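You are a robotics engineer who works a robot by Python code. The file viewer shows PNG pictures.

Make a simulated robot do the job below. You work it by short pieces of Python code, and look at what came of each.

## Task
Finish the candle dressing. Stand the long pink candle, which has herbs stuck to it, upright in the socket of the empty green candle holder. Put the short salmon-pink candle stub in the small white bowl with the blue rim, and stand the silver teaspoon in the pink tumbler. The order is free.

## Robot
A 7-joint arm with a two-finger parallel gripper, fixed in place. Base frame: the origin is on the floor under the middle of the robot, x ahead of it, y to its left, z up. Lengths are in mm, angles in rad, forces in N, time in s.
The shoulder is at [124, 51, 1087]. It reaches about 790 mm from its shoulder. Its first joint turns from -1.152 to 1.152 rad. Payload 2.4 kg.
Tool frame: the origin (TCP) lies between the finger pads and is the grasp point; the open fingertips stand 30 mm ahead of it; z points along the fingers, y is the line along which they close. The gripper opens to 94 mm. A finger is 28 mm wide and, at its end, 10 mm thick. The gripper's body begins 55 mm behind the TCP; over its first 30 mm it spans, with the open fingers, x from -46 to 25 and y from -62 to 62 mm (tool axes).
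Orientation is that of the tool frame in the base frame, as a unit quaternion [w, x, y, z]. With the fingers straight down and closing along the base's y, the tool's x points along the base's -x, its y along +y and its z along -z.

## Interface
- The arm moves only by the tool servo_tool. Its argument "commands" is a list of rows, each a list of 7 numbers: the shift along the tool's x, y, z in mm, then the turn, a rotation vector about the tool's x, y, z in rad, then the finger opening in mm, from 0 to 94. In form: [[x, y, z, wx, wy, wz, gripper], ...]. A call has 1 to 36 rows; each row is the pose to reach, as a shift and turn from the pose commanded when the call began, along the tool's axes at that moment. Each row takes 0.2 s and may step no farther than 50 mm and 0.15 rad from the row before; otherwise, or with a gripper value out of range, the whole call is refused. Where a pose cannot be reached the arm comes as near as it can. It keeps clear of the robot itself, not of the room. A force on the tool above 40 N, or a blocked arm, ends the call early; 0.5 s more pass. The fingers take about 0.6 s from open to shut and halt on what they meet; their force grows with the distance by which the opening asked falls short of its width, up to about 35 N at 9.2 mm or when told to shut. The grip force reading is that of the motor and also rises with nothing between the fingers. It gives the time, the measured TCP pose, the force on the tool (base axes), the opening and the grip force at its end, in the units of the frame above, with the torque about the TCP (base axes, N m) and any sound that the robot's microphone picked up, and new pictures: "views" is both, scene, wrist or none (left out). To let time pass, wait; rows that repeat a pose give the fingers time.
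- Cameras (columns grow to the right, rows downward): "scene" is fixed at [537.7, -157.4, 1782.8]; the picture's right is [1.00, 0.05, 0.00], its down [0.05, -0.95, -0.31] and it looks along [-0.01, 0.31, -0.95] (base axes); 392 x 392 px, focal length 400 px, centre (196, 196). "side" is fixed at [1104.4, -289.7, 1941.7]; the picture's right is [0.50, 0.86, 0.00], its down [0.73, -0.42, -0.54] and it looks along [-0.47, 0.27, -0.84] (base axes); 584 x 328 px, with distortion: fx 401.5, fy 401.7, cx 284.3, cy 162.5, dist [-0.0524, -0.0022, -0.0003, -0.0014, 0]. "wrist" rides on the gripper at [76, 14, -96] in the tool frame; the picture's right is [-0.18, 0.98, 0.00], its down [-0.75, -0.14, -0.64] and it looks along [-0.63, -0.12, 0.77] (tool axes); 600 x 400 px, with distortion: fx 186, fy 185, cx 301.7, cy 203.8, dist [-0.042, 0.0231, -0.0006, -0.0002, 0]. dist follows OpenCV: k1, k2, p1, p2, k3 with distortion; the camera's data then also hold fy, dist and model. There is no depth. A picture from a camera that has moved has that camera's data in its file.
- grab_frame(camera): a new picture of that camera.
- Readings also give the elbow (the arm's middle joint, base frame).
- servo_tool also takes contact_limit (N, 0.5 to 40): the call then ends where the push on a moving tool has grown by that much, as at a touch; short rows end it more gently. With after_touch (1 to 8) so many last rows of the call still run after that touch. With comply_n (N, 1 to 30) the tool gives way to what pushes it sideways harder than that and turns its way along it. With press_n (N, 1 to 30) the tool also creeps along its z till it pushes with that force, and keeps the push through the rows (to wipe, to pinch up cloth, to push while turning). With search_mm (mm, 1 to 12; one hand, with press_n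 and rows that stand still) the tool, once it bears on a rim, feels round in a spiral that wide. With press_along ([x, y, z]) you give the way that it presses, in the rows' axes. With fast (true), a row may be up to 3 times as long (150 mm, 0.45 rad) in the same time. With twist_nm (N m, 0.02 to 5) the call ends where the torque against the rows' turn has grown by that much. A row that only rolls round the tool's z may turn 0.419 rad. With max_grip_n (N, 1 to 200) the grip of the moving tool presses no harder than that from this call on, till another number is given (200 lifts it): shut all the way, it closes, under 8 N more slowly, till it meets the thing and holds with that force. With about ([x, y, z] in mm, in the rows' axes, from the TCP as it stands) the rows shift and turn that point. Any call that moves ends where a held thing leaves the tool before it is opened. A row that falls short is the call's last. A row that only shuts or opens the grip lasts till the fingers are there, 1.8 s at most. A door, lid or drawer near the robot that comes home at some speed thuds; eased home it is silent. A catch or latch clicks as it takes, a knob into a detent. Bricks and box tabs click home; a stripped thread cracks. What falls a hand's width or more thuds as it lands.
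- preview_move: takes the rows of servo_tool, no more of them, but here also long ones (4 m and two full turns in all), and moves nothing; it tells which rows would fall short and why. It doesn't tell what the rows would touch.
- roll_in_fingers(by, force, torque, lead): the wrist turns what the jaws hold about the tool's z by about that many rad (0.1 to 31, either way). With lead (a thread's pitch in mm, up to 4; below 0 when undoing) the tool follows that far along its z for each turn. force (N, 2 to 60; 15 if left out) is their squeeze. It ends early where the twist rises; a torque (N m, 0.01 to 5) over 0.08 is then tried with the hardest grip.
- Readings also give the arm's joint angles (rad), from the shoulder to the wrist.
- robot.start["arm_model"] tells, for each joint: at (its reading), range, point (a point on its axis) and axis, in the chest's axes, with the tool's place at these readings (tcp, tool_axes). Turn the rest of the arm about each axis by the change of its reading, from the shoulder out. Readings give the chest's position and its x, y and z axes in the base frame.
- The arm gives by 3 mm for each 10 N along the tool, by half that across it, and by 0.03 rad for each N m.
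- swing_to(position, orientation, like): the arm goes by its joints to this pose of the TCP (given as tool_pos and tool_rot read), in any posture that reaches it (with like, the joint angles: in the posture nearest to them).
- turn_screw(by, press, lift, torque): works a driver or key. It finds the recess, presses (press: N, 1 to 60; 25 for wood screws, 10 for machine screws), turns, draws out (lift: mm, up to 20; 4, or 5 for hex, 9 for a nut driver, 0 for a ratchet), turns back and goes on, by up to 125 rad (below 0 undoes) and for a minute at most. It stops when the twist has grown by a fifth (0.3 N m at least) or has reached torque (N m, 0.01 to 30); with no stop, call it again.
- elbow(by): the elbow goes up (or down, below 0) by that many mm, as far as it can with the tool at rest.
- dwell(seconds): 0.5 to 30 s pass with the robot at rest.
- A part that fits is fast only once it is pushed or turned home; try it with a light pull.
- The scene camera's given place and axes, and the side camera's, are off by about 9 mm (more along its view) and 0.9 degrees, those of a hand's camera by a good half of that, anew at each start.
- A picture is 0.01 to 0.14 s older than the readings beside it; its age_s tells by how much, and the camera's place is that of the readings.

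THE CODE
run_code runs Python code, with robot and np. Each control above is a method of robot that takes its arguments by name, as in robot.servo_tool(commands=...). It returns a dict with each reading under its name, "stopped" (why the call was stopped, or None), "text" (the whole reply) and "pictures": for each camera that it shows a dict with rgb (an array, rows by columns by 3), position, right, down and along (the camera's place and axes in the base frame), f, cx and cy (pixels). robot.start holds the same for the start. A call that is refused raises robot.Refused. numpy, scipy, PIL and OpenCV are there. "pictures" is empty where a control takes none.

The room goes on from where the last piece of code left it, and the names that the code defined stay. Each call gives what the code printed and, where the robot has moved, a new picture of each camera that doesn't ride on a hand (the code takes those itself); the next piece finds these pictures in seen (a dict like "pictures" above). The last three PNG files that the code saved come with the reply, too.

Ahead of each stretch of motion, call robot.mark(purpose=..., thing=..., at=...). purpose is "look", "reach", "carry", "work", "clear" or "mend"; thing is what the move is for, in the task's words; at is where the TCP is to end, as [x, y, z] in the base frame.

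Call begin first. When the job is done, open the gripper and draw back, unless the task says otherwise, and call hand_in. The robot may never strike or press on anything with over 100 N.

Request:
begin()

```text
The code runs in /workdir/runs/start0.
clock: 0.0
tool_pos: [275.7, 325.0, 1078.7]
tool_rot: [-0.001, 0.0, 1.0, 0.0]
contact_force: [0.7, -0.2, -0.8]
ft_torque: [-0.01, 0.03, -0.01]
gripper_width: 94.1
gripper_force: 0.0
joint angles: [-0.393, -0.674, 0.168, 1.988, 0.0, 0.986, 1.066]
elbow: [161.0, 117.4, 1403.1]
chest position: [-0.7, -0.2, 1119.4]
chest axes: [[1.0, -0.0002, 0.0], [0.0002, 1.0, 0.0], [0.0, 0.0, 1.0]]
at 0 s; pictures: scene, side
```

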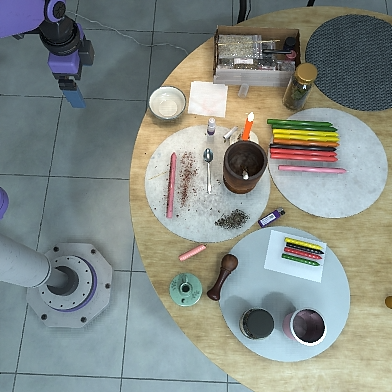

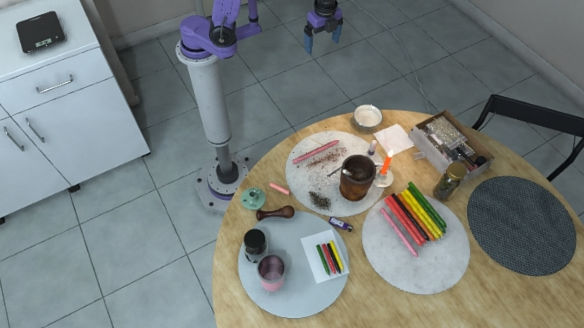

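```python
from PIL import Image
import cv2
s=robot.start
print({k:v for k,v in s.items() if k not in('pictures',)})
for k,p in s['pictures'].items():
    print(k,{a:b for a,b in p.items() if a!='rgb'})
def up(rgb,name,box=None,sc=3):
    im=Image.fromarray(np.asarray(rgb).astype(np.uint8))
    if box: im=im.crop(box)
    im=im.resize((int(im.width*sc),int(im.height*sc)),Image.BICUBIC); im.save(name)
up(s['pictures']['scene']['rgb'],'a.png',(120,60,360,380),4)
up(s['pictures']['side']['rgb'],'b.png',(200,90,480,328),4)
w=robot.grab_frame(camera='wrist')
print(w.keys())
```

```text
{'stopped': None, 'text': 'clock: 0.0\ntool_pos: [275.7, 325.0, 1078.7]\ntool_rot: [-0.001, 0.0, 1.0, 0.0]\ncontact_force: [0.7, -0.2, -0.8]\nft_torque: [-0.01, 0.03, -0.01]\ngripper_width: 94.1\ngripper_force: 0.0\njoint angles: [-0.393, -0.674, 0.168, 1.988, 0.0, 0.986, 1.066]\nelbow: [161.0, 117.4, 1403.1]\nchest position: [-0.7, -0.2, 1119.4]\nchest axes: [[1.0, -0.0002, 0.0], [0.0002, 1.0, 0.0], [0.0, 0.0, 1.0]]', 'clock': 0.0, 'tool_pos': [275.7, 325.0, 1078.7], 'tool_rot': [-0.001, 0.0, 1.0, 0.0], 'contact_force': [0.7, -0.2, -0.8], 'ft_torque': [-0.01, 0.03, -0.01], 'gripper_width': 94.1, 'gripper_force': 0.0, 'joint angles': [-0.393, -0.674, 0.168, 1.988, 0.0, 0.986, 1.066], 'elbow': [161.0, 117.4, 1403.1], 'chest position': [-0.7, -0.2, 1119.4], 'chest axes': [[1.0, -0.0002, 0.0], [0.0002, 1.0, 0.0], [0.0, 0.0, 1.0]], 'arm_model': {'at': [-0.39322, -0.67335, 0.16738, 1.98793, -0.00017, 0.98629, 1.06675], 'range': [[-1.11701, 1.11701], [-2.25147, 2.25147], [-1.46608, 2.05949], [0.03491, 2.56563], [-2.86234, 2.86234], [-2.00713, 2.00713], [-3.00197, 3.00197]], 'point': [[0.0, 0.0, -113.0], [123.8, 51.3, -33.0], [123.8, 51.3, 0.0], [159.8, 116.7, 282.7], [201.6, 192.3, 257.3], [275.2, 325.8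, 156.5], [275.2, 325.8, 93.5]], 'axis': [[0.0, 0.0, -1.0], [0.0, 0.0, -1.0], [-0.8755, 0.4832, 0.0], [-0.8755, 0.4832, 0.0], [0.4029, 0.7301, -0.5518], [-0.8756, 0.4831, -0.0001], [0.0001, 0.0, -1.0]], 'slides': [False, False, False, False, False, False, False], 'tcp': [275.2, 325.8, -41.5], 'tool_axes': [[-1.0, 0.0001, -0.0001], [0.0001, 1.0, 0.0], [0.0001, 0.0, -1.0]]}}
scene {'position': array([ 537.7, -157.4, 1782.8]), 'right': array([0.9989, 0.0477, 0.    ]), 'down': array([ 0.0453, -0.9486, -0.3132]), 'along': array([-0.015 ,  0.3129, -0.9497]), 'f': 400.1, 'cx': 196.0, 'cy': 196.0, 'age_s': 0.102}
wrist {'position': array([ 200.1,  339.3, 1175. ]), 'right': array([ 1.842e-01,  9.828e-01, -1.000e-04]), 'down': array([ 0.7541, -0.1413,  0.6415]), 'along': array([ 0.6305, -0.1183, -0.7671]), 'f': 186.0, 'cx': 301.7, 'cy': 203.8, 'fy': 185.0, 'dist': array([-0.042 ,  0.0231, -0.0006, -0.0002,  0.    ]), 'model': 'radial', 'age_s': 0.102}
side {'position': array([1104.4, -289.7, 1941.7]), 'right': array([0.5028, 0.8644, 0.    ]), 'down': array([ 0.7275, -0.4232, -0.54  ]), 'along': array([-0.4668,  0.2715, -0.8416]), 'f': 401.5, 'cx': 284.3, 'cy': 162.5, 'fy': 401.7, 'dist': array([-0.0524, -0.0022, -0.0003, -0.0014,  0.    ]), 'model': 'radial', 'age_s': 0.103}
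dict_keys(['stopped', 'text', 'taken', 'pictures'])
at 0 s; pictures: a.png, b.png
```

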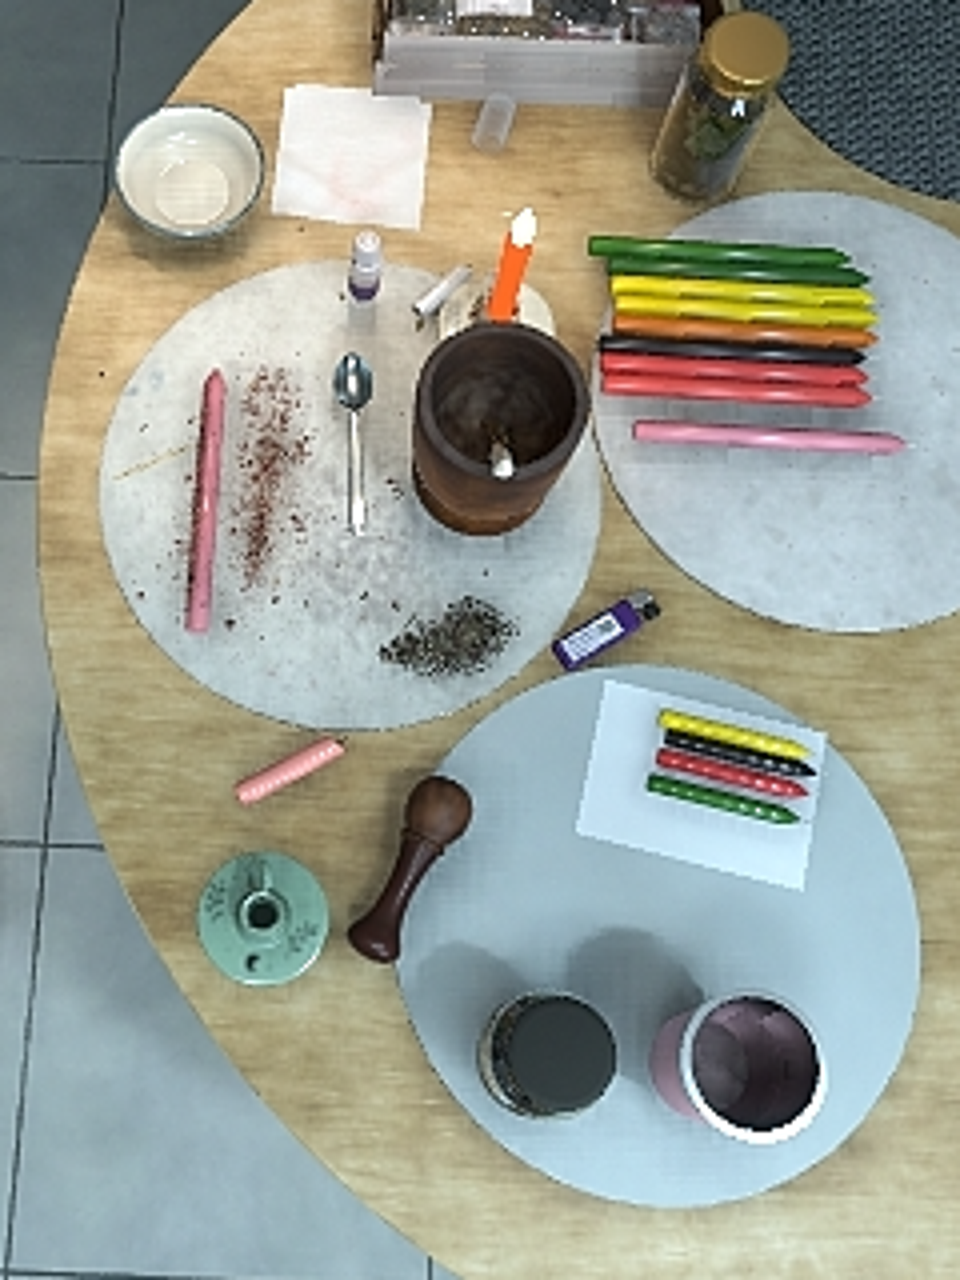

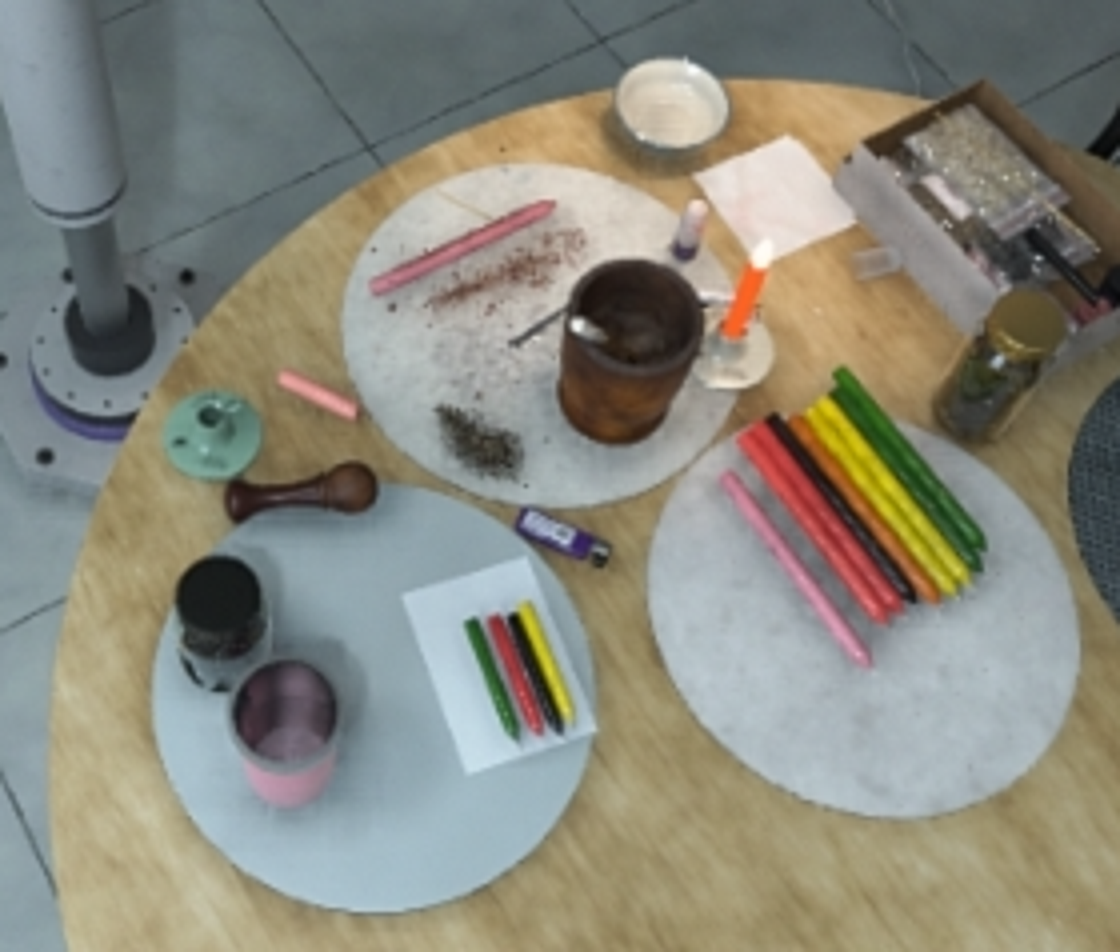

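```python
def ray(p,uv):
    K=np.array([[p['f'],0,p['cx']],[0,p.get('fy',p['f']),p['cy']],[0,0,1.]])
    d=np.array(p.get('dist',np.zeros(5)),float)
    n=cv2.undistortPointsIter(np.array([[uv]],float),K,d,None,None,(3,100,1e-9))[0,0]
    v=np.array(p['right'])*n[0]+np.array(p['down'])*n[1]+np.array(p['along'])
    return np.array(p['position'],float),v/np.linalg.norm(v)
def proj(p,X):
    X=np.atleast_2d(np.array(X,float))
    R=np.array([p['right'],p['down'],p['along']])
    c=(X-p['position'])@R.T
    K=np.array([[p['f'],0,p['cx']],[0,p.get('fy',p['f']),p['cy']],[0,0,1.]])
    d=np.array(p.get('dist',np.zeros(5)),float)
    return cv2.projectPoints(c,np.zeros(3),np.zeros(3),K,d)[0][:,0]
def onz(p,uv,z):
    o,v=ray(p,uv); return o+v*(z-o[2])/v[2]
def tri(*obs):
    A=np.zeros((3,3));b=np.zeros(3);rs=[]
    for p,uv in obs:
        o,v=ray(p,uv);M=np.eye(3)-np.outer(v,v);A+=M;b+=M@o;rs.append((o,M))
    X=np.linalg.solve(A,b)
    return X,[round(float(np.linalg.norm(M@(X-o))),1) for o,M in rs]
np.set_printoptions(precision=3,suppress=True)
S0=s['pictures']['scene'];D0=s['pictures']['side'];W0=w['pictures']['wrist']
fa=lambda u,v:(120+u/4-.5,60+v/4-.5)
fb=lambda u,v:(200+u/4-.5,90+v/4-.5)
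pts={'tip':((217,369),(556,204)),'butt':((197,630),(373,288)),'stubL':((240,797),(281,378)),'stubR':((342,746),(357,412)),'sock':((262,914),(209,415)),'spoonend':((359,533),(511,344)),'bowl':((189,171),(671,103)),'tumb':((755,1068),(285,715)),'pink2tip':((908,443),(869,665)),'pink2butt':((634,431),(727,477)),'paper1':((606,681),(527,558)),'paper2':((577,832),(403,596)),'paper3':((803,889),(468,773)),'paper4':((827,733),(596,731)),'mortar':((503,403),(635,315)),'flame':((527,212),(766,241)),'jar':((557,1054),(219,593)),'nap1':((272,212),(694,177)),'nap2':((287,86),(787,135))}
for k,(a,b) in pts.items(): print(k,*tri((S0,fa(*a)),(D0,fb(*b))))
up(W0['rgb'],'w.png',None,2)
```

```text
tip [451.075 321.353 732.097] [1.9, 1.9]
butt [451.108 123.573 743.296] [1.3, 1.3]
stubL [486.128  12.258 735.065] [0.4, 0.4]
stubR [551.607  48.598 743.552] [0.6, 0.6]
sock [505.906 -65.387 772.054] [0.5, 0.5]
spoonend [557.519 200.677 735.076] [1.6, 1.6]
bowl [422.265 468.937 756.968] [3.4, 3.4]
tumb [ 783.63  -144.273  857.544] [1.8, 1.8]
pink2tip [943.367 286.938 729.021] [0.1, 0.1]
pink2butt [751.964 292.945 719.074] [1.8, 1.8]
paper1 [728.866 105.585 723.601] [0.6, 0.6]
paper2 [707.654   0.848 728.685] [0.5, 0.5]
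paper3 [853.985 -29.569 727.042] [1.4, 1.4]
paper4 [875.958  74.285 723.952] [1.9, 1.9]
mortar [641.978 248.682 860.857] [2.3, 2.3]
flame [652.08  364.938 892.866] [1.4, 1.4]
jar [ 676.915 -140.969  845.637] [0.8, 0.8]
nap1 [482.731 460.672 716.097] [2.7, 2.7]
nap2 [488.328 569.934 717.701] [2.1, 2.1]
at 0 s; pictures: w.png
```

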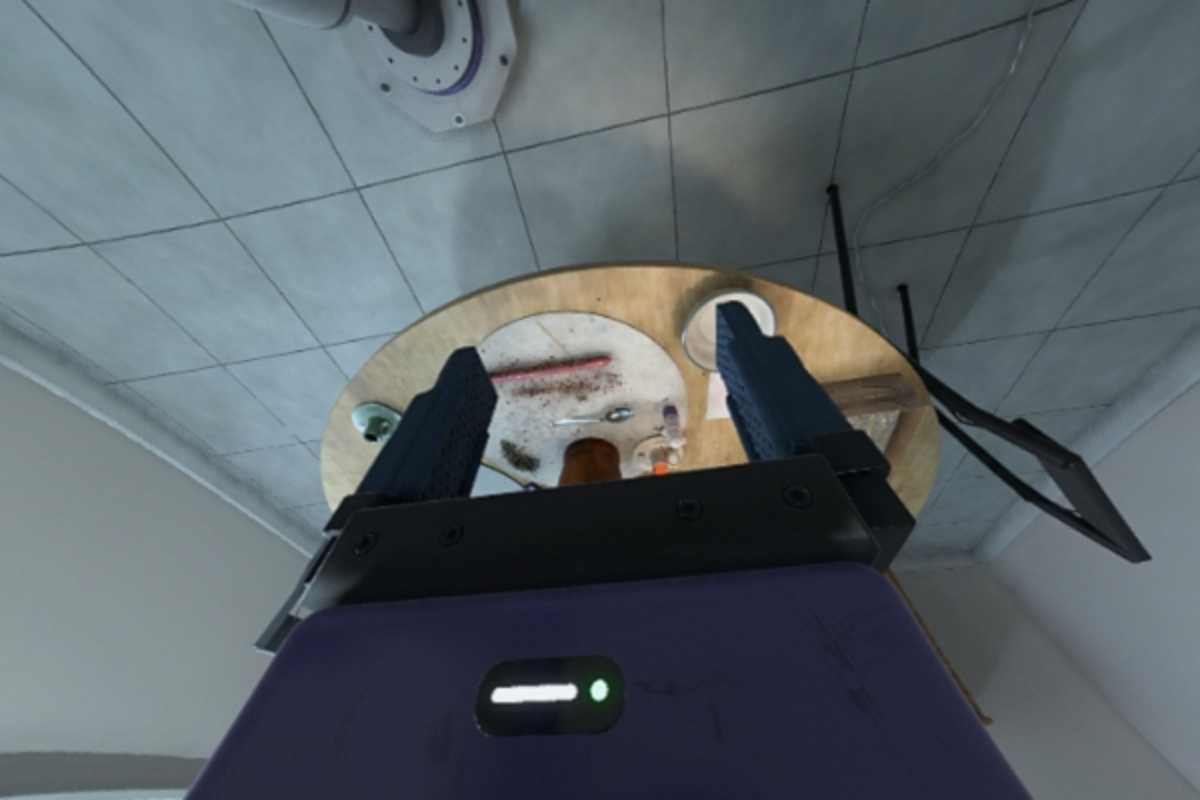

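```python
up(W0['rgb'],'w.png',(160,120,480,260),4)
up(S0['rgb'],'a.png',(190,105,280,205),10)
im1=Image.fromarray(S0['rgb']).crop((20,0,120,120)).resize((600,720),Image.BICUBIC)
im2=Image.fromarray(D0['rgb']).crop((290,0,360,70)).resize((700,700),Image.BICUBIC)
im=Image.new('RGB',(1300,720));im.paste(im1,(0,0));im.paste(im2,(600,0));im.save('b.png')
for y in(-52,52):
    X=[275.7,325+y,1048.7];print(proj(S0,X),proj(D0,X),proj(W0,X))
```

```text
[[ 80.542 104.936]] [[305.846  51.332]] [[239.462 186.091]]
[[87.155 62.891]] [[332.531  40.565]] [[368.947 165.292]]
at 0 s; pictures: w.png, a.png, b.png
```

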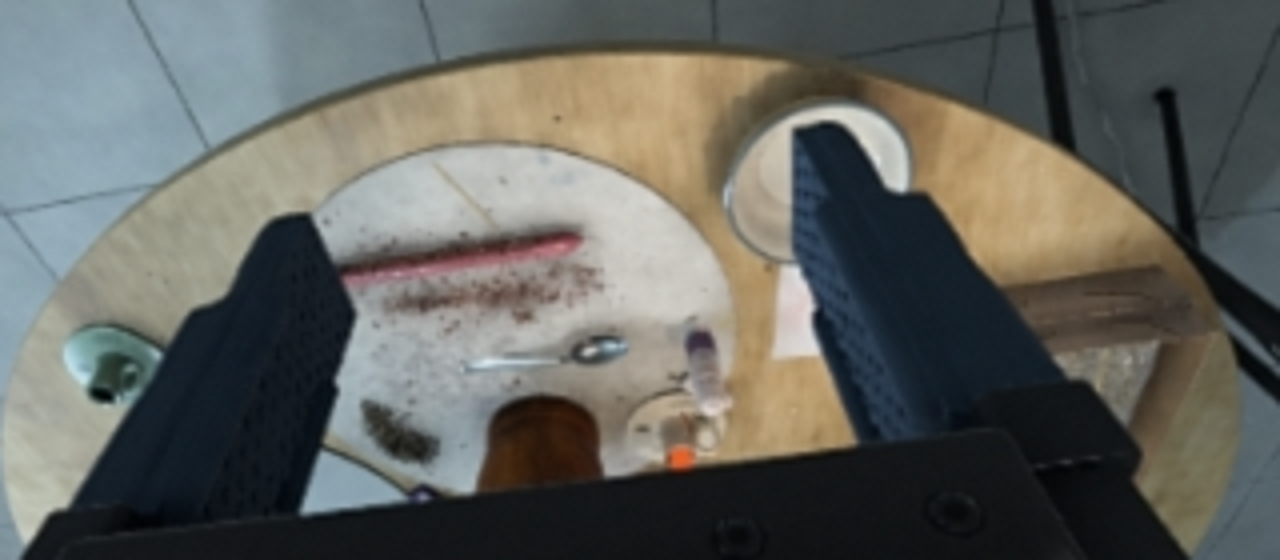

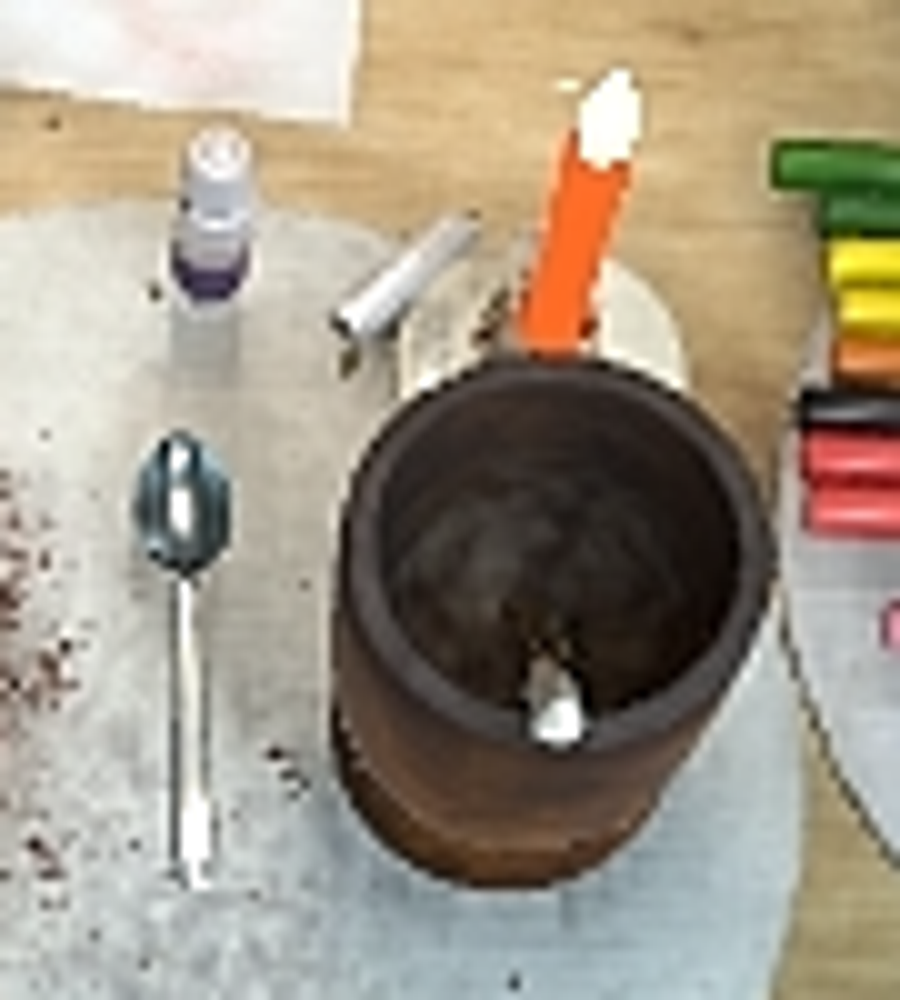

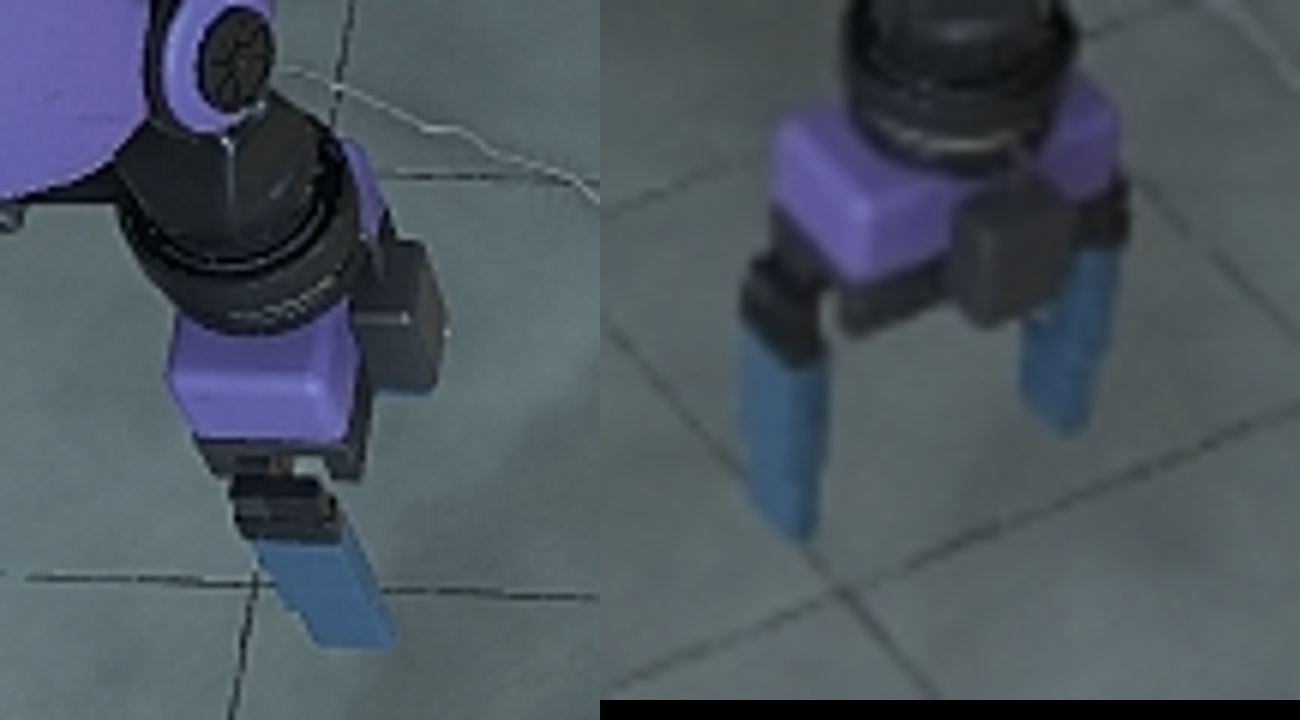

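```python
from scipy.spatial.transform import Rotation as Rot, Slerp
from scipy.interpolate import CubicSpline
from scipy.ndimage import gaussian_filter1d
from scipy.optimize import least_squares
def q2R(q): return Rot.from_quat([q[1],q[2],q[3],q[0]]).as_matrix()
RD=np.diag([-1.,1,-1])
def Rz(d): return Rot.from_euler('z',d,degrees=True).as_matrix()
def Ry(d): return Rot.from_euler('y',d,degrees=True).as_matrix()
def Rx(d): return Rot.from_euler('x',d,degrees=True).as_matrix()
def ori(yaw,lean=0): return Rz(yaw)@RD@Ry(lean)   # lean>0: fingers swing toward the camera side (camera above)
cur={'p':np.array(s['tool_pos']),'R':q2R(s['tool_rot']),'g':94.}
last=s; shots=[]
def keep(r,name):
    pics=dict(r.get('pictures') or {})
    for c in('wrist','scene','side'):
        pics[c]=robot.grab_frame(camera=c)['pictures'][c]
    shots.append({'name':name,'p':np.array(r['tool_pos']),'R':q2R(r['tool_rot']),'g':r['gripper_width'],**pics}); return shots[-1]
def plan(wps,v=40,wv=0.12,blend=0.0,gend=1.0):
    P=[cur['p']]+[np.array(w[0],float) for w in wps];Rs=[cur['R']]+[w[1] for w in wps];G=[cur['g']]+[w[2] for w in wps]
    t=[0]
    for i in range(1,len(P)):
        t.append(t[-1]+max(np.linalg.norm(P[i]-P[i-1])/v,Rot.from_matrix(Rs[i-1].T@Rs[i]).magnitude()/wv,1e-3))
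    t=np.array(t);N=600;tt=np.linspace(0,t[-1],N)
    PP=np.array([np.interp(tt,t,np.array(P)[:,k]) for k in range(3)]).T
    Q=Slerp(t,Rot.from_matrix(Rs))(np.clip(tt,0,t[-1])).as_quat()
    for i in range(1,N):
        if Q[i]@Q[i-1]<0:Q[i]*=-1
    GG=np.interp(tt,t,G);A=np.c_[PP,Q]
    if blend>0:
        E=np.r_[2*A[0]-A[:0:-1],A,2*A[-1]-A[-2::-1]]
        A=gaussian_filter1d(E,blend/t[-1]*N,axis=0)[N-1:2*N-1]
    n=int(np.ceil(t[-1]))+2
    sp=np.minimum(1,np.minimum(np.arange(n)+.6,n-np.arange(n)-.4)/2.2)
    u=np.cumsum(sp)/sp.sum()*t[-1]
    B=np.array([np.interp(u,tt,A[:,k]) for k in range(7)]).T
    return [(b[:3],Rot.from_quat(b[3:]).as_matrix(),float(g)) for b,g in zip(B,np.interp(u,tt,GG))]
def rows(path):
    return [[*map(float,cur['R'].T@(p-cur['p'])),*map(float,Rot.from_matrix(cur['R'].T@R).as_rotvec()),float(g)] for p,R,g in path]
def run(path,**k):
    global last
    r=robot.servo_tool(commands=rows(path),**k);last=r
    if r['stopped']: cur.update(p=np.array(r['tool_pos']),R=q2R(r['tool_rot']),g=path[-1][2])
    else: cur.update(p=path[-1][0],R=path[-1][1],g=path[-1][2])
    print(r['text']);print('err',np.array(r['tool_pos'])-path[-1][0],Rot.from_matrix(q2R(r['tool_rot'])@path[-1][1].T).as_rotvec());return r
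keep(s,'start')
fw=lambda u,v:(160+u/4-.5,120+v/4-.5)
print(tri((S0,fa(217,369)),(D0,fb(556,204)),(W0,fw(583,240))))
print(tri((S0,fa(359,533)),(D0,fb(511,344)),(W0,fw(465,367))))
print(tri((S0,fa(102,373)),(D0,fb(502,149)),(W0,fw(557,118))))
print(tri((S0,fa(262,914)),(D0,fb(209,415)),(W0,fw(101,394))))
for z in(730,740,750):print(onz(S0,fa(240,797),z),onz(S0,fa(342,746),z),onz(D0,fb(281,378),z),onz(D0,fb(357,412),z))
path=plan([((505,48,930),ori(28),50),((519,30,850),ori(29),45)],blend=1.2)
print(len(path),robot.preview_move(commands=rows(path))['text'])
```

```text
(array([459.708, 304.948, 761.437]), [6.4, 7.7, 5.0])
(array([561.094, 193.13 , 752.667]), [4.1, 4.8, 2.5])
(array([377.784, 302.536, 752.265]), [5.7, 6.6, 3.8])
(array([509.33 , -67.861, 786.087]), [3.3, 3.3, 1.8])
[485.957  13.522 730.   ] [551.68   50.668 730.   ] [483.485  13.077 730.   ] [545.406  53.05  730.   ]
[486.449  11.898 740.   ] [551.547  48.692 740.   ] [488.61   10.578 740.   ] [550.019  50.221 740.   ]
[486.94   10.275 750.   ] [551.414  46.716 750.   ] [493.734   8.08  750.   ] [554.632  47.392 750.   ]
14 every row is in reach
at 0 s; pictures: scene, side
```

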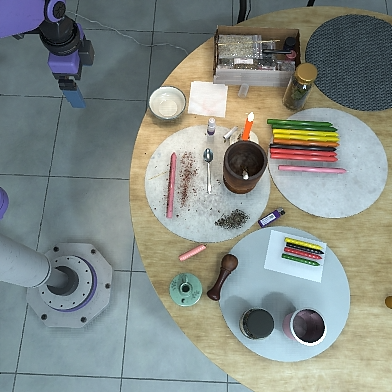

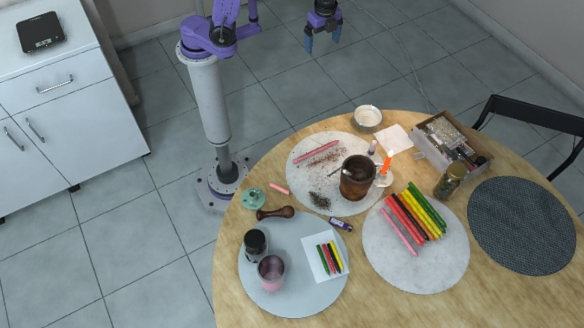

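```python
robot.mark(purpose='reach',thing='short salmon-pink candle stub',at=[519,29,783])
r=run(plan([((510,40,930),ori(28),54),((519,29,870),ori(29),50)],blend=1.2))
k=keep(r,'stub_hover');up(k['wrist']['rgb'],'w.png',(50,0,550,270),3)
```

```text
clock: 3.2
tool_pos: [519.8, 27.4, 870.8]
tool_rot: [0.0, -0.251, 0.968, 0.001]
contact_force: [0.1, -0.3, 0.1]
ft_torque: [0.04, -0.03, -0.01]
gripper_width: 50.8
gripper_force: 0.1
joint angles: [0.258, -0.415, 0.862, 1.761, 0.003, 0.518, -0.356]
elbow: [366.0, 3.6, 1288.7]
joints allow a turn about the tool's z of: [3.491, -2.793]
chest position: [-0.7, -0.2, 1119.4]
chest axes: [[1.0, 0.0, 0.0], [0.0, 1.0, 0.0], [0.0, 0.0, 1.0]]
err [ 0.8 -1.6  0.8] [0.002 0.001 0.001]
at 3 s; pictures: scene, side, w.png
```

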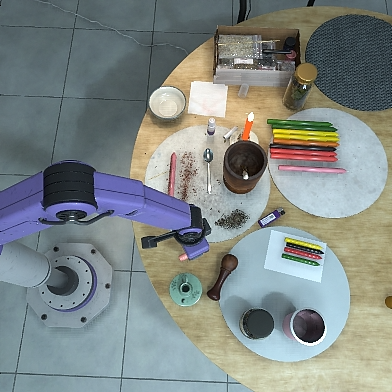

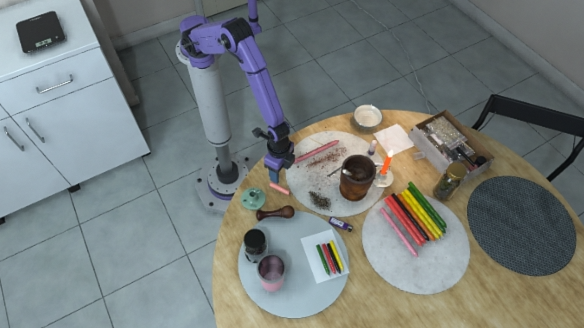

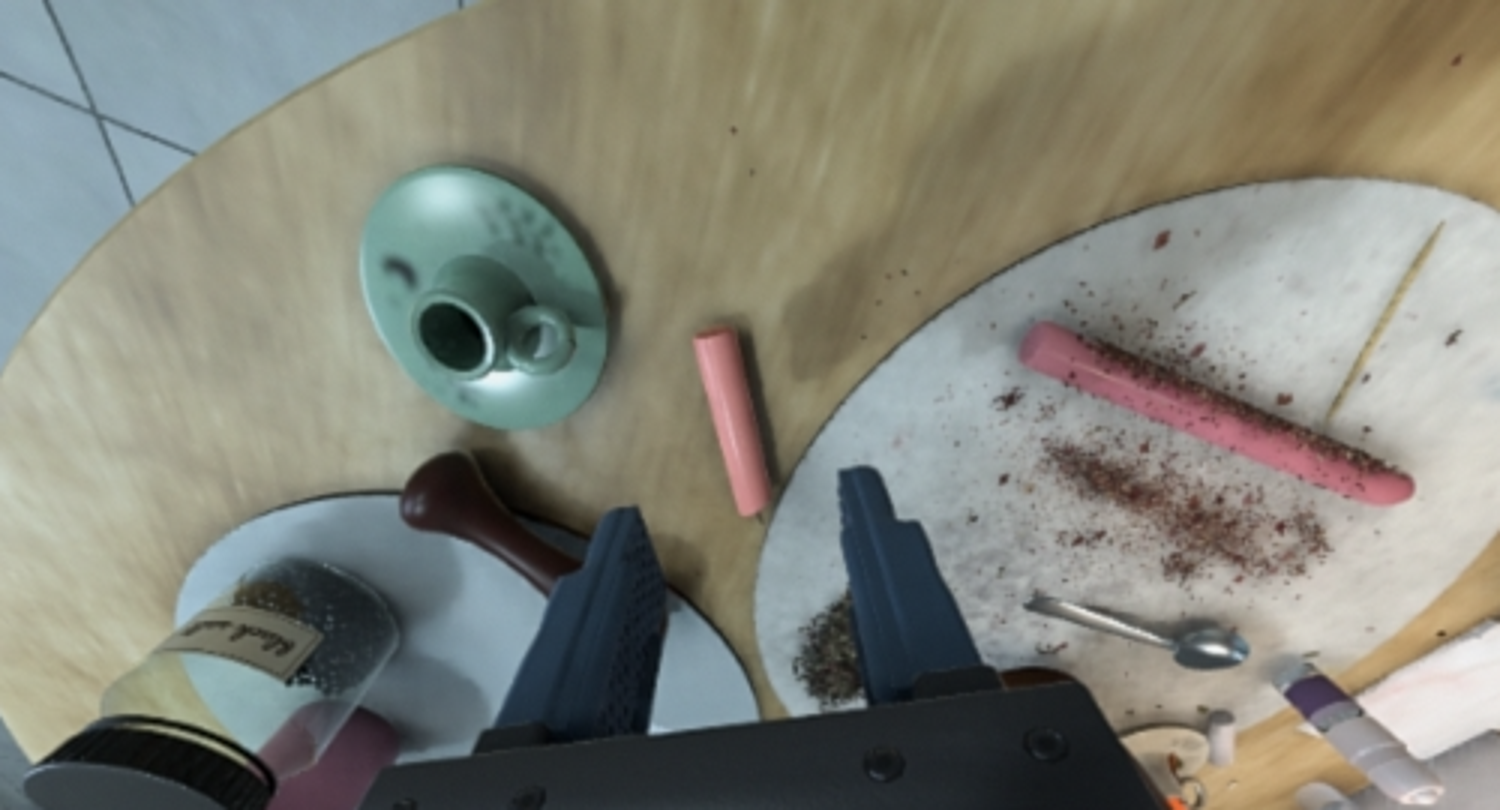

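```python
f1=lambda u,v:(50+u/3-.5,v/3-.5)
# observations: name -> (plane kind, {camkey: uv}); camkey 'S','D' or shot index
OB={
 'crumbA':('t',{'S':fa(102,373),'D':fb(502,149),0:fw(557,118)}),
 'crumbB':('m',{'S':fa(230,623),'D':fb(392,307),1:f1(1009,398)}),
 'crumbC':('m',{'S':fa(141,595),'D':fb(373,249),1:f1(1162,239)}),
 'crumbD':('m',{'S':fa(145,428),0:fw(504,181),1:f1(1454,338)}),
 'crumbE':('t',{'S':fa(301,229),0:fw(768,265),1:f1(1442,633)}),
 'pick':('m',{'S':fa(116,477),0:fw(436,162),1:f1(1443,222)}),
 'tip':(None,{'S':fa(217,368),'D':fb(557,204),0:fw(584,240),1:f1(1415,490)}),
 'butt':(None,{'S':fa(197,629),'D':fb(373,288),1:f1(1034,343)}),
 'stubL':(None,{'S':fa(239,797),'D':fb(280,378),1:f1(714,335)}),
 'stubR':(None,{'S':fa(343,746),'D':fb(357,412),1:f1(755,510)}),
 'sock':(None,{'S':fa(262,914),'D':fb(209,415),0:fw(101,394),1:f1(452,336)}),
 'spoonend':(None,{'S':fa(359,534),'D':fb(510,344),0:fw(465,367),1:f1(1027,601)}),
 'spoontip':(None,{'S':fa(351,352),0:fw(629,345),1:f1(1250,652)}),
 'paper1':('m',{'S':fa(606,681),'D':fb(527,558)}),'paper2':('m',{'S':fa(577,832),'D':fb(403,596)}),
 'paper3':('m',{'S':fa(803,889),'D':fb(468,773)}),'paper4':('m',{'S':fa(827,733),'D':fb(596,731)}),
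 'nap1':('t',{'S':fa(272,212),'D':fb(694,177)}),'nap2':('t',{'S':fa(287,86),'D':fb(787,135)}),
 'nap3':('t',{'S':fa(419,228),0:fw(773,357)}),
 'tumb':(None,{'S':fa(755,1068),'D':fb(285,715)}),'mortar':(None,{'S':fa(503,403),'D':fb(635,315)}),
 'bowl':(None,{'S':fa(189,171),'D':fb(671,103)}),'flame':(None,{'S':fa(527,210),'D':fb(767,240)}),'jar':(None,{'S':fa(557,1054),'D':fb(219,593)}),
}
# known tool-frame points: (shot, cam, tool xyz, uv)
KN=[(0,'S',(0,-57,30),(78.7,107.2)),(0,'D',(-14,-52,30),(290+803/10-.5,542/10-.5)),(0,'D',(-14,52,30),(290+1072/10-.5,433/10-.5))]
KN=[KN[0],(0,'D',(-14,-52,30),(290+203/10-.5,542/10-.5)),(0,'D',(-14,52,30),(290+472/10-.5,433/10-.5))]
def adj(p,d,R=np.eye(3)):
    q=dict(p);dR=Rot.from_rotvec(R@d[3:]).as_matrix()
    q['position']=np.array(p['position'])+R@d[:3]
    for a in('right','down','along'):q[a]=dR@np.array(p[a])
    return q
def cams(x):
    C={'S':adj(S0,x[0:6]),'D':adj(D0,x[6:12])}
    for i,k in enumerate(shots):C[i]=adj(k['wrist'],x[12:18],k['R'])
    return C
EXTRA=[]
def BA(show=True):
    global XC,PT,C
    names=list(OB);C=cams(np.zeros(20))
    X0=[tri(*[(C[c],uv) for c,uv in OB[n][1].items()])[0] for n in names]
    x0=np.r_[np.zeros(18),750,2,np.ravel(X0)]
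    sig=np.r_[[6,6,9],[.01]*3,[7,7,8],[.01]*3,[3.5]*3,[.006]*3]
    by={}
    for j,n in enumerate(names):
        for c,uv in OB[n][1].items():by.setdefault(c,[]).append((j,uv))
    def f(x):
        C=cams(x);X=x[20:].reshape(-1,3);res=[x[:18]/sig,[(x[19]-2)/1.5]]
        for c,l in by.items():res.append(((proj(C[c],X[[j for j,_ in l]])-np.array([u for _,u in l]))/.5).ravel())
        res.append([(X[j,2]-x[18]-(x[19] if OB[n][0]=='m' else 0)-.3)/.6 for j,n in enumerate(names) if OB[n][0]])
        for i,c,t,uv in KN:res.append((proj(C[i if c=='W' else c],shots[i]['p']+shots[i]['R']@np.array(t))[0]-uv)/.7)
        for e in EXTRA:res.append(np.atleast_1d(e(x,C)))
        return np.concatenate(res)
    o=least_squares(f,x0,loss='soft_l1',x_scale='jac');XC=o.x[:20];C=cams(XC);PT=dict(zip(names,o.x[20:].reshape(-1,3)))
    sd=np.sqrt(np.diag(np.linalg.inv(o.jac.T@o.jac)))
    print('cost',o.cost,'\n',XC[:6],XC[6:12],XC[12:18],'\ntable',XC[18:],sd[12:20])
    if show:
        for n in names:print(n,PT[n].round(1),{c:round(float(np.linalg.norm(proj(C[c],PT[n])[0]-uv)),1) for c,uv in OB[n][1].items()})
BA()
im=Image.new('RGB',(1400,1000))
for j,(i,box) in enumerate([(0,(210,160,280,210)),(0,(340,140,410,190)),(1,(230,160,300,210)),(1,(310,145,380,195))]):
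    im.paste(Image.fromarray(shots[i]['wrist']['rgb']).crop(box).point(lambda v:int(255*(v/255)**.6)).resize((700,500),Image.BICUBIC),(j%2*700,j//2*500))
im.save('a.png')
for i in(0,1):
    k=shots[i]
    for sy in(-1,1):print(i,sy,proj(C[i],[k['p']+k['R']@np.array([sx*14,sy*k['g']/2,30]) for sx in(1,-1)]).round(1).tolist())
```

```text
cost 24.808315384570886 
 [-0.279 -1.935 10.402 -0.003 -0.007 -0.003] [-0.551  1.858 -3.882  0.001 -0.001  0.009] [ 2.155  3.441 -3.155 -0.006 -0.     0.004] 
table [747.666   3.14 ] [2.412 2.504 3.598 0.004 0.004 0.003 3.956 1.323]
crumbA [378.9 303.4 748. ] {'S': 0.2, 'D': 0.2, 0: 0.1}
crumbB [480.6 122.6 751.1] {'S': 0.3, 'D': 0.2, 1: 0.1}
crumbC [419.5 140.2 751.2] {'S': 0.2, 'D': 0.3, 1: 0.1}
crumbD [412.6 263.1 751.5] {'S': 0.4, 0: 0.3, 1: 0.4}
crumbE [516.2 426.3 747.8] {'S': 0.6, 0: 0.9, 1: 0.3}
pick [390.9 222.9 750.9] {'S': 1.7, 0: 0.5, 1: 0.5}
tip [459.3 306.  759.2] {'S': 0.5, 'D': 1.0, 0: 0.7, 1: 0.6}
butt [459.6 115.3 759.4] {'S': 0.3, 'D': 0.2, 1: 0.1}
stubL [494.6   6.9 751.6] {'S': 0.5, 'D': 0.9, 1: 0.3}
stubR [557.5  43.1 754. ] {'S': 0.9, 'D': 0.4, 1: 0.1}
sock [512.3 -70.5 782.7] {'S': 0.3, 'D': 0.1, 0: 0.7, 1: 0.1}
spoonend [565.1 191.5 751. ] {'S': 0.3, 'D': 0.7, 0: 0.8, 1: 0.3}
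spoontip [554.  322.4 760.1] {'S': 0.3, 0: 0.8, 1: 0.5}
paper1 [734.4  95.5 751. ] {'S': 0.4, 'D': 0.5}
paper2 [713.7  -6.1 751.1] {'S': 0.1, 'D': 0.2}
paper3 [858.  -35.8 751.1] {'S': 0.0, 'D': 0.1}
paper4 [879.   65.7 751.1] {'S': 0.3, 'D': 0.4}
nap1 [493.3 439.4 747.9] {'S': 0.3, 'D': 0.4}
nap2 [498.3 546.9 748. ] {'S': 0.0, 'D': 0.0}
nap3 [601.3 429.9 748. ] {'S': 0.3, 0: 0.2}
tumb [ 788.8 -148.3  874.7] {'S': 0.0, 'D': 0.0}
mortar [647.8 237.4 880.8] {'S': 0.3, 'D': 0.4}
bowl [432.8 450.  782.8] {'S': 0.3, 'D': 0.3}
flame [657.5 351.5 915.5] {'S': 0.2, 'D': 0.2}
jar [ 683.  -145.3  860. ] {'S': 0.2, 'D': 0.2}
0 -1 [[235.7, 172.0], [248.6, 198.9]]
0 1 [[356.0, 150.7], [356.2, 181.9]]
1 -1 [[262.3, 169.0], [272.5, 196.7]]
1 1 [[327.3, 157.5], [330.7, 187.6]]
at 3 s; pictures: a.png
```

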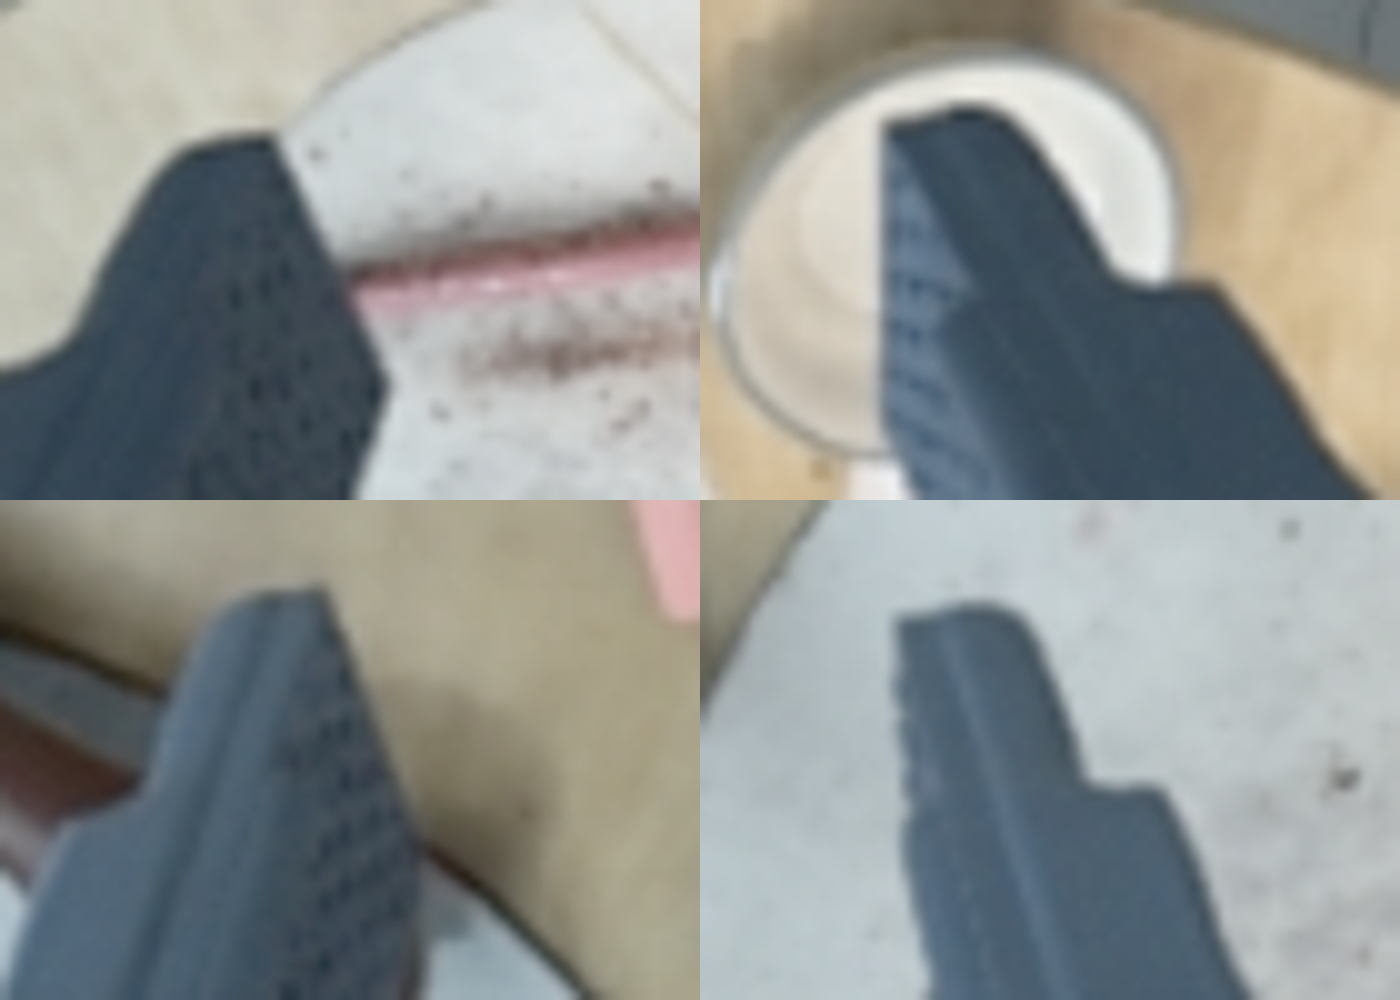

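```python
def camR(p): return np.array([p['right'],p['down'],p['along']]).T
for k in shots: print(k['R'].T@(k['wrist']['position']-k['p']),Rot.from_matrix(k['R'].T@camR(k['wrist'])).as_rotvec())
w=robot.grab_frame(camera='wrist');print(w['text'],w['pictures']['wrist']['position'],shots[1]['wrist']['position'],shots[1]['wrist']['age_s'])
print(np.abs(w['pictures']['wrist']['rgb'].astype(float)-shots[1]['wrist']['rgb']).mean())
g=lambda a:cv2.cvtColor(a,cv2.COLOR_RGB2GRAY).astype(np.float32)[20:150,150:520]
print(cv2.phaseCorrelate(g(w['pictures']['wrist']['rgb']),g(shots[1]['wrist']['rgb'])))
```

```text
[ 75.792  14.3   -96.149] [-0.507 -0.61   1.676]
[ 76.835  13.982 -95.512] [-0.506 -0.609  1.676]
taken [445.9   2.1 966.3] [445.9   2.1 966.3] 0.079
8.22609861111111
((0.49423799017731085, 0.48927008125339455), 1.0040038932894484)
at 3 s; pictures: none, as the robot has not moved
```

```python
import time
R0=np.array(s['arm_model']['tool_axes']).T; R0=Rot.from_matrix((R0+q2R(s['tool_rot']))/2).as_matrix()
MT=R0.T@(W0['position']-np.array(s['tool_pos']));MR=R0.T@camR(W0)
def keep(r,name):
    time.sleep(.5)
    pics={c:robot.grab_frame(camera=c)['pictures'][c] for c in('scene','side','wrist')}
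    R=Rot.from_matrix(camR(pics['wrist'])@MR.T).as_matrix();p=pics['wrist']['position']-R@MT
    shots.append({'name':name,'p':p,'R':R,'g':r['gripper_width'],**pics});print('shot',len(shots)-1,p,p-cur['p'],Rot.from_matrix(R@cur['R'].T).as_rotvec()); return shots[-1]
shots[0]['R']=R0;shots.pop();k=keep(r,'stub_hover')
im=Image.new('RGB',(1500,1310))
im.paste(Image.fromarray(k['wrist']['rgb']).crop((50,0,550,270)).resize((1500,810),Image.BICUBIC),(0,0))
for j,box in enumerate([(230,160,300,210),(310,145,380,195)]):
    im.paste(Image.fromarray(k['wrist']['rgb']).crop(box).point(lambda v:int(255*(v/255)**.6)).resize((700,500),Image.BICUBIC),(j*700,810))
im.save('w.png')
KN+= [(0,'W',(14,-47,30),(237,172.7)),(0,'W',(-14,-47,30),(248.5,198.2)),(0,'W',(14,47,30),(357.7,151.7)),(0,'W',(-14,47,30),(357.7,181.5)),
(1,'W',(14,-25.4,30),(262,168)),(1,'W',(-14,-25.4,30),(272,195)),(1,'W',(14,25.4,30),(328.9,156.1))]
BA()
```

```text
shot 1 [518.92   26.659 870.079] [-0.08  -2.341  0.079] [0.002 0.001 0.002]
cost 29.929260085881396 
 [-0.033 -1.536 11.778 -0.004 -0.007 -0.002] [ 0.96   1.723 -2.083  0.001 -0.001  0.009] [ 2.084  2.37  -2.067 -0.007 -0.001  0.003] 
table [746.895   2.982] [0.68  0.535 0.893 0.003 0.004 0.002 1.668 1.246]
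crumbA [379.2 302.9 747.2] {'S': 0.2, 'D': 0.2, 0: 0.1}
crumbB [481.1 122.1 750.2] {'S': 0.3, 'D': 0.2, 1: 0.2}
crumbC [420.  139.6 750.2] {'S': 0.2, 'D': 0.3, 1: 0.1}
crumbD [413.  262.7 750.6] {'S': 0.4, 0: 0.3, 1: 0.4}
crumbE [516.5 426.  747. ] {'S': 0.5, 0: 0.9, 1: 0.3}
pick [391.3 222.4 750. ] {'S': 1.7, 0: 0.5, 1: 0.6}
tip [459.7 305.6 758.3] {'S': 0.5, 'D': 1.1, 0: 0.7, 1: 0.6}
butt [460.2 114.7 758.4] {'S': 0.3, 'D': 0.2, 1: 0.2}
stubL [495.3   6.3 750.6] {'S': 0.6, 'D': 0.9, 1: 0.3}
stubR [558.1  42.6 752.9] {'S': 0.9, 'D': 0.4, 1: 0.1}
sock [513.1 -71.2 781.5] {'S': 0.3, 'D': 0.2, 0: 0.6, 1: 0.1}
spoonend [565.8 191.2 749.9] {'S': 0.3, 'D': 0.7, 0: 0.7, 1: 0.3}
spoontip [554.5 322.1 759.3] {'S': 0.3, 0: 0.8, 1: 0.5}
paper1 [735.4  95.1 750.1] {'S': 0.4, 'D': 0.5}
paper2 [714.8  -6.6 750.1] {'S': 0.1, 'D': 0.2}
paper3 [859.3 -36.3 750.2] {'S': 0.1, 'D': 0.1}
paper4 [880.4  65.4 750.2] {'S': 0.3, 'D': 0.3}
nap1 [493.7 439.2 747.1] {'S': 0.3, 'D': 0.4}
nap2 [498.7 546.8 747.2] {'S': 0.0, 'D': 0.0}
nap3 [601.8 429.7 747.2] {'S': 0.3, 0: 0.3}
tumb [ 790.  -149.   874.2] {'S': 0.0, 'D': 0.0}
mortar [648.5 237.3 880.1] {'S': 0.3, 'D': 0.3}
bowl [433.1 449.9 781.9] {'S': 0.3, 'D': 0.4}
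flame [658.2 351.7 914.8] {'S': 0.2, 'D': 0.2}
jar [ 684.  -146.   859.3] {'S': 0.2, 'D': 0.2}
at 3 s; pictures: w.png
```

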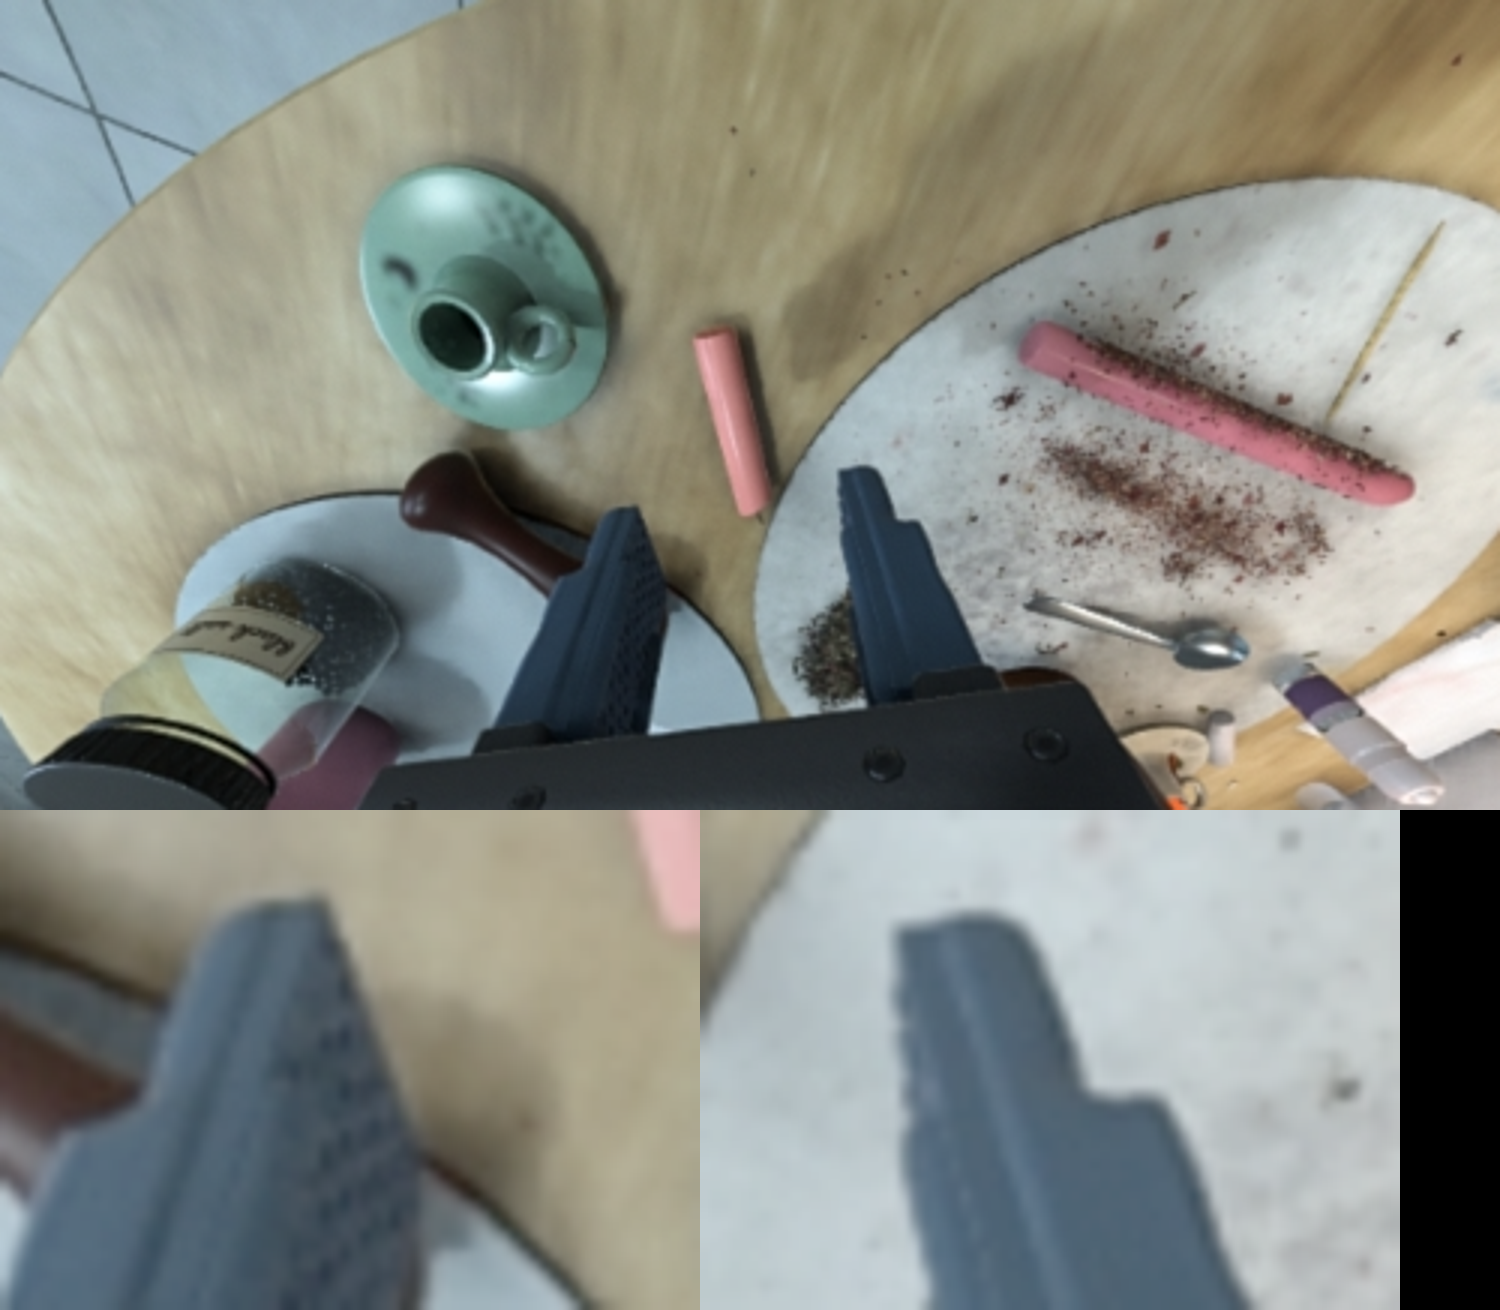

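```python
robot.mark(purpose='reach',thing='short salmon-pink candle stub',at=[526.5,25,781])
r=run(plan([((526.5,25.3,815),ori(30),32),((526.5,25.3,781),ori(30),32)],v=20,blend=.8))
k=keep(r,'stub_grasp');up(k['wrist']['rgb'],'w.png',(50,0,550,270),3)
```

```text
clock: 5.1
tool_pos: [526.2, 25.3, 781.3]
tool_rot: [0.002, -0.257, 0.966, 0.001]
contact_force: [-0.7, -0.6, -0.3]
ft_torque: [-0.01, 0.03, -0.02]
gripper_width: 33.0
gripper_force: 0.0
joint angles: [0.246, -0.389, 1.134, 1.627, 0.003, 0.377, -0.384]
elbow: [403.5, 7.7, 1217.1]
joints allow a turn about the tool's z of: [3.491, -2.618]
chest position: [-0.7, -0.2, 1119.4]
chest axes: [[1.0, 0.0, 0.0], [0.0, 1.0, 0.0], [0.0, 0.0, 1.0]]
err [-0.3 -0.   0.3] [ 0.003 -0.003 -0.004]
shot 2 [524.808  24.58  781.682] [-1.692 -0.72   0.682] [ 0.002  0.    -0.002]
at 5 s; pictures: scene, side, w.png
```

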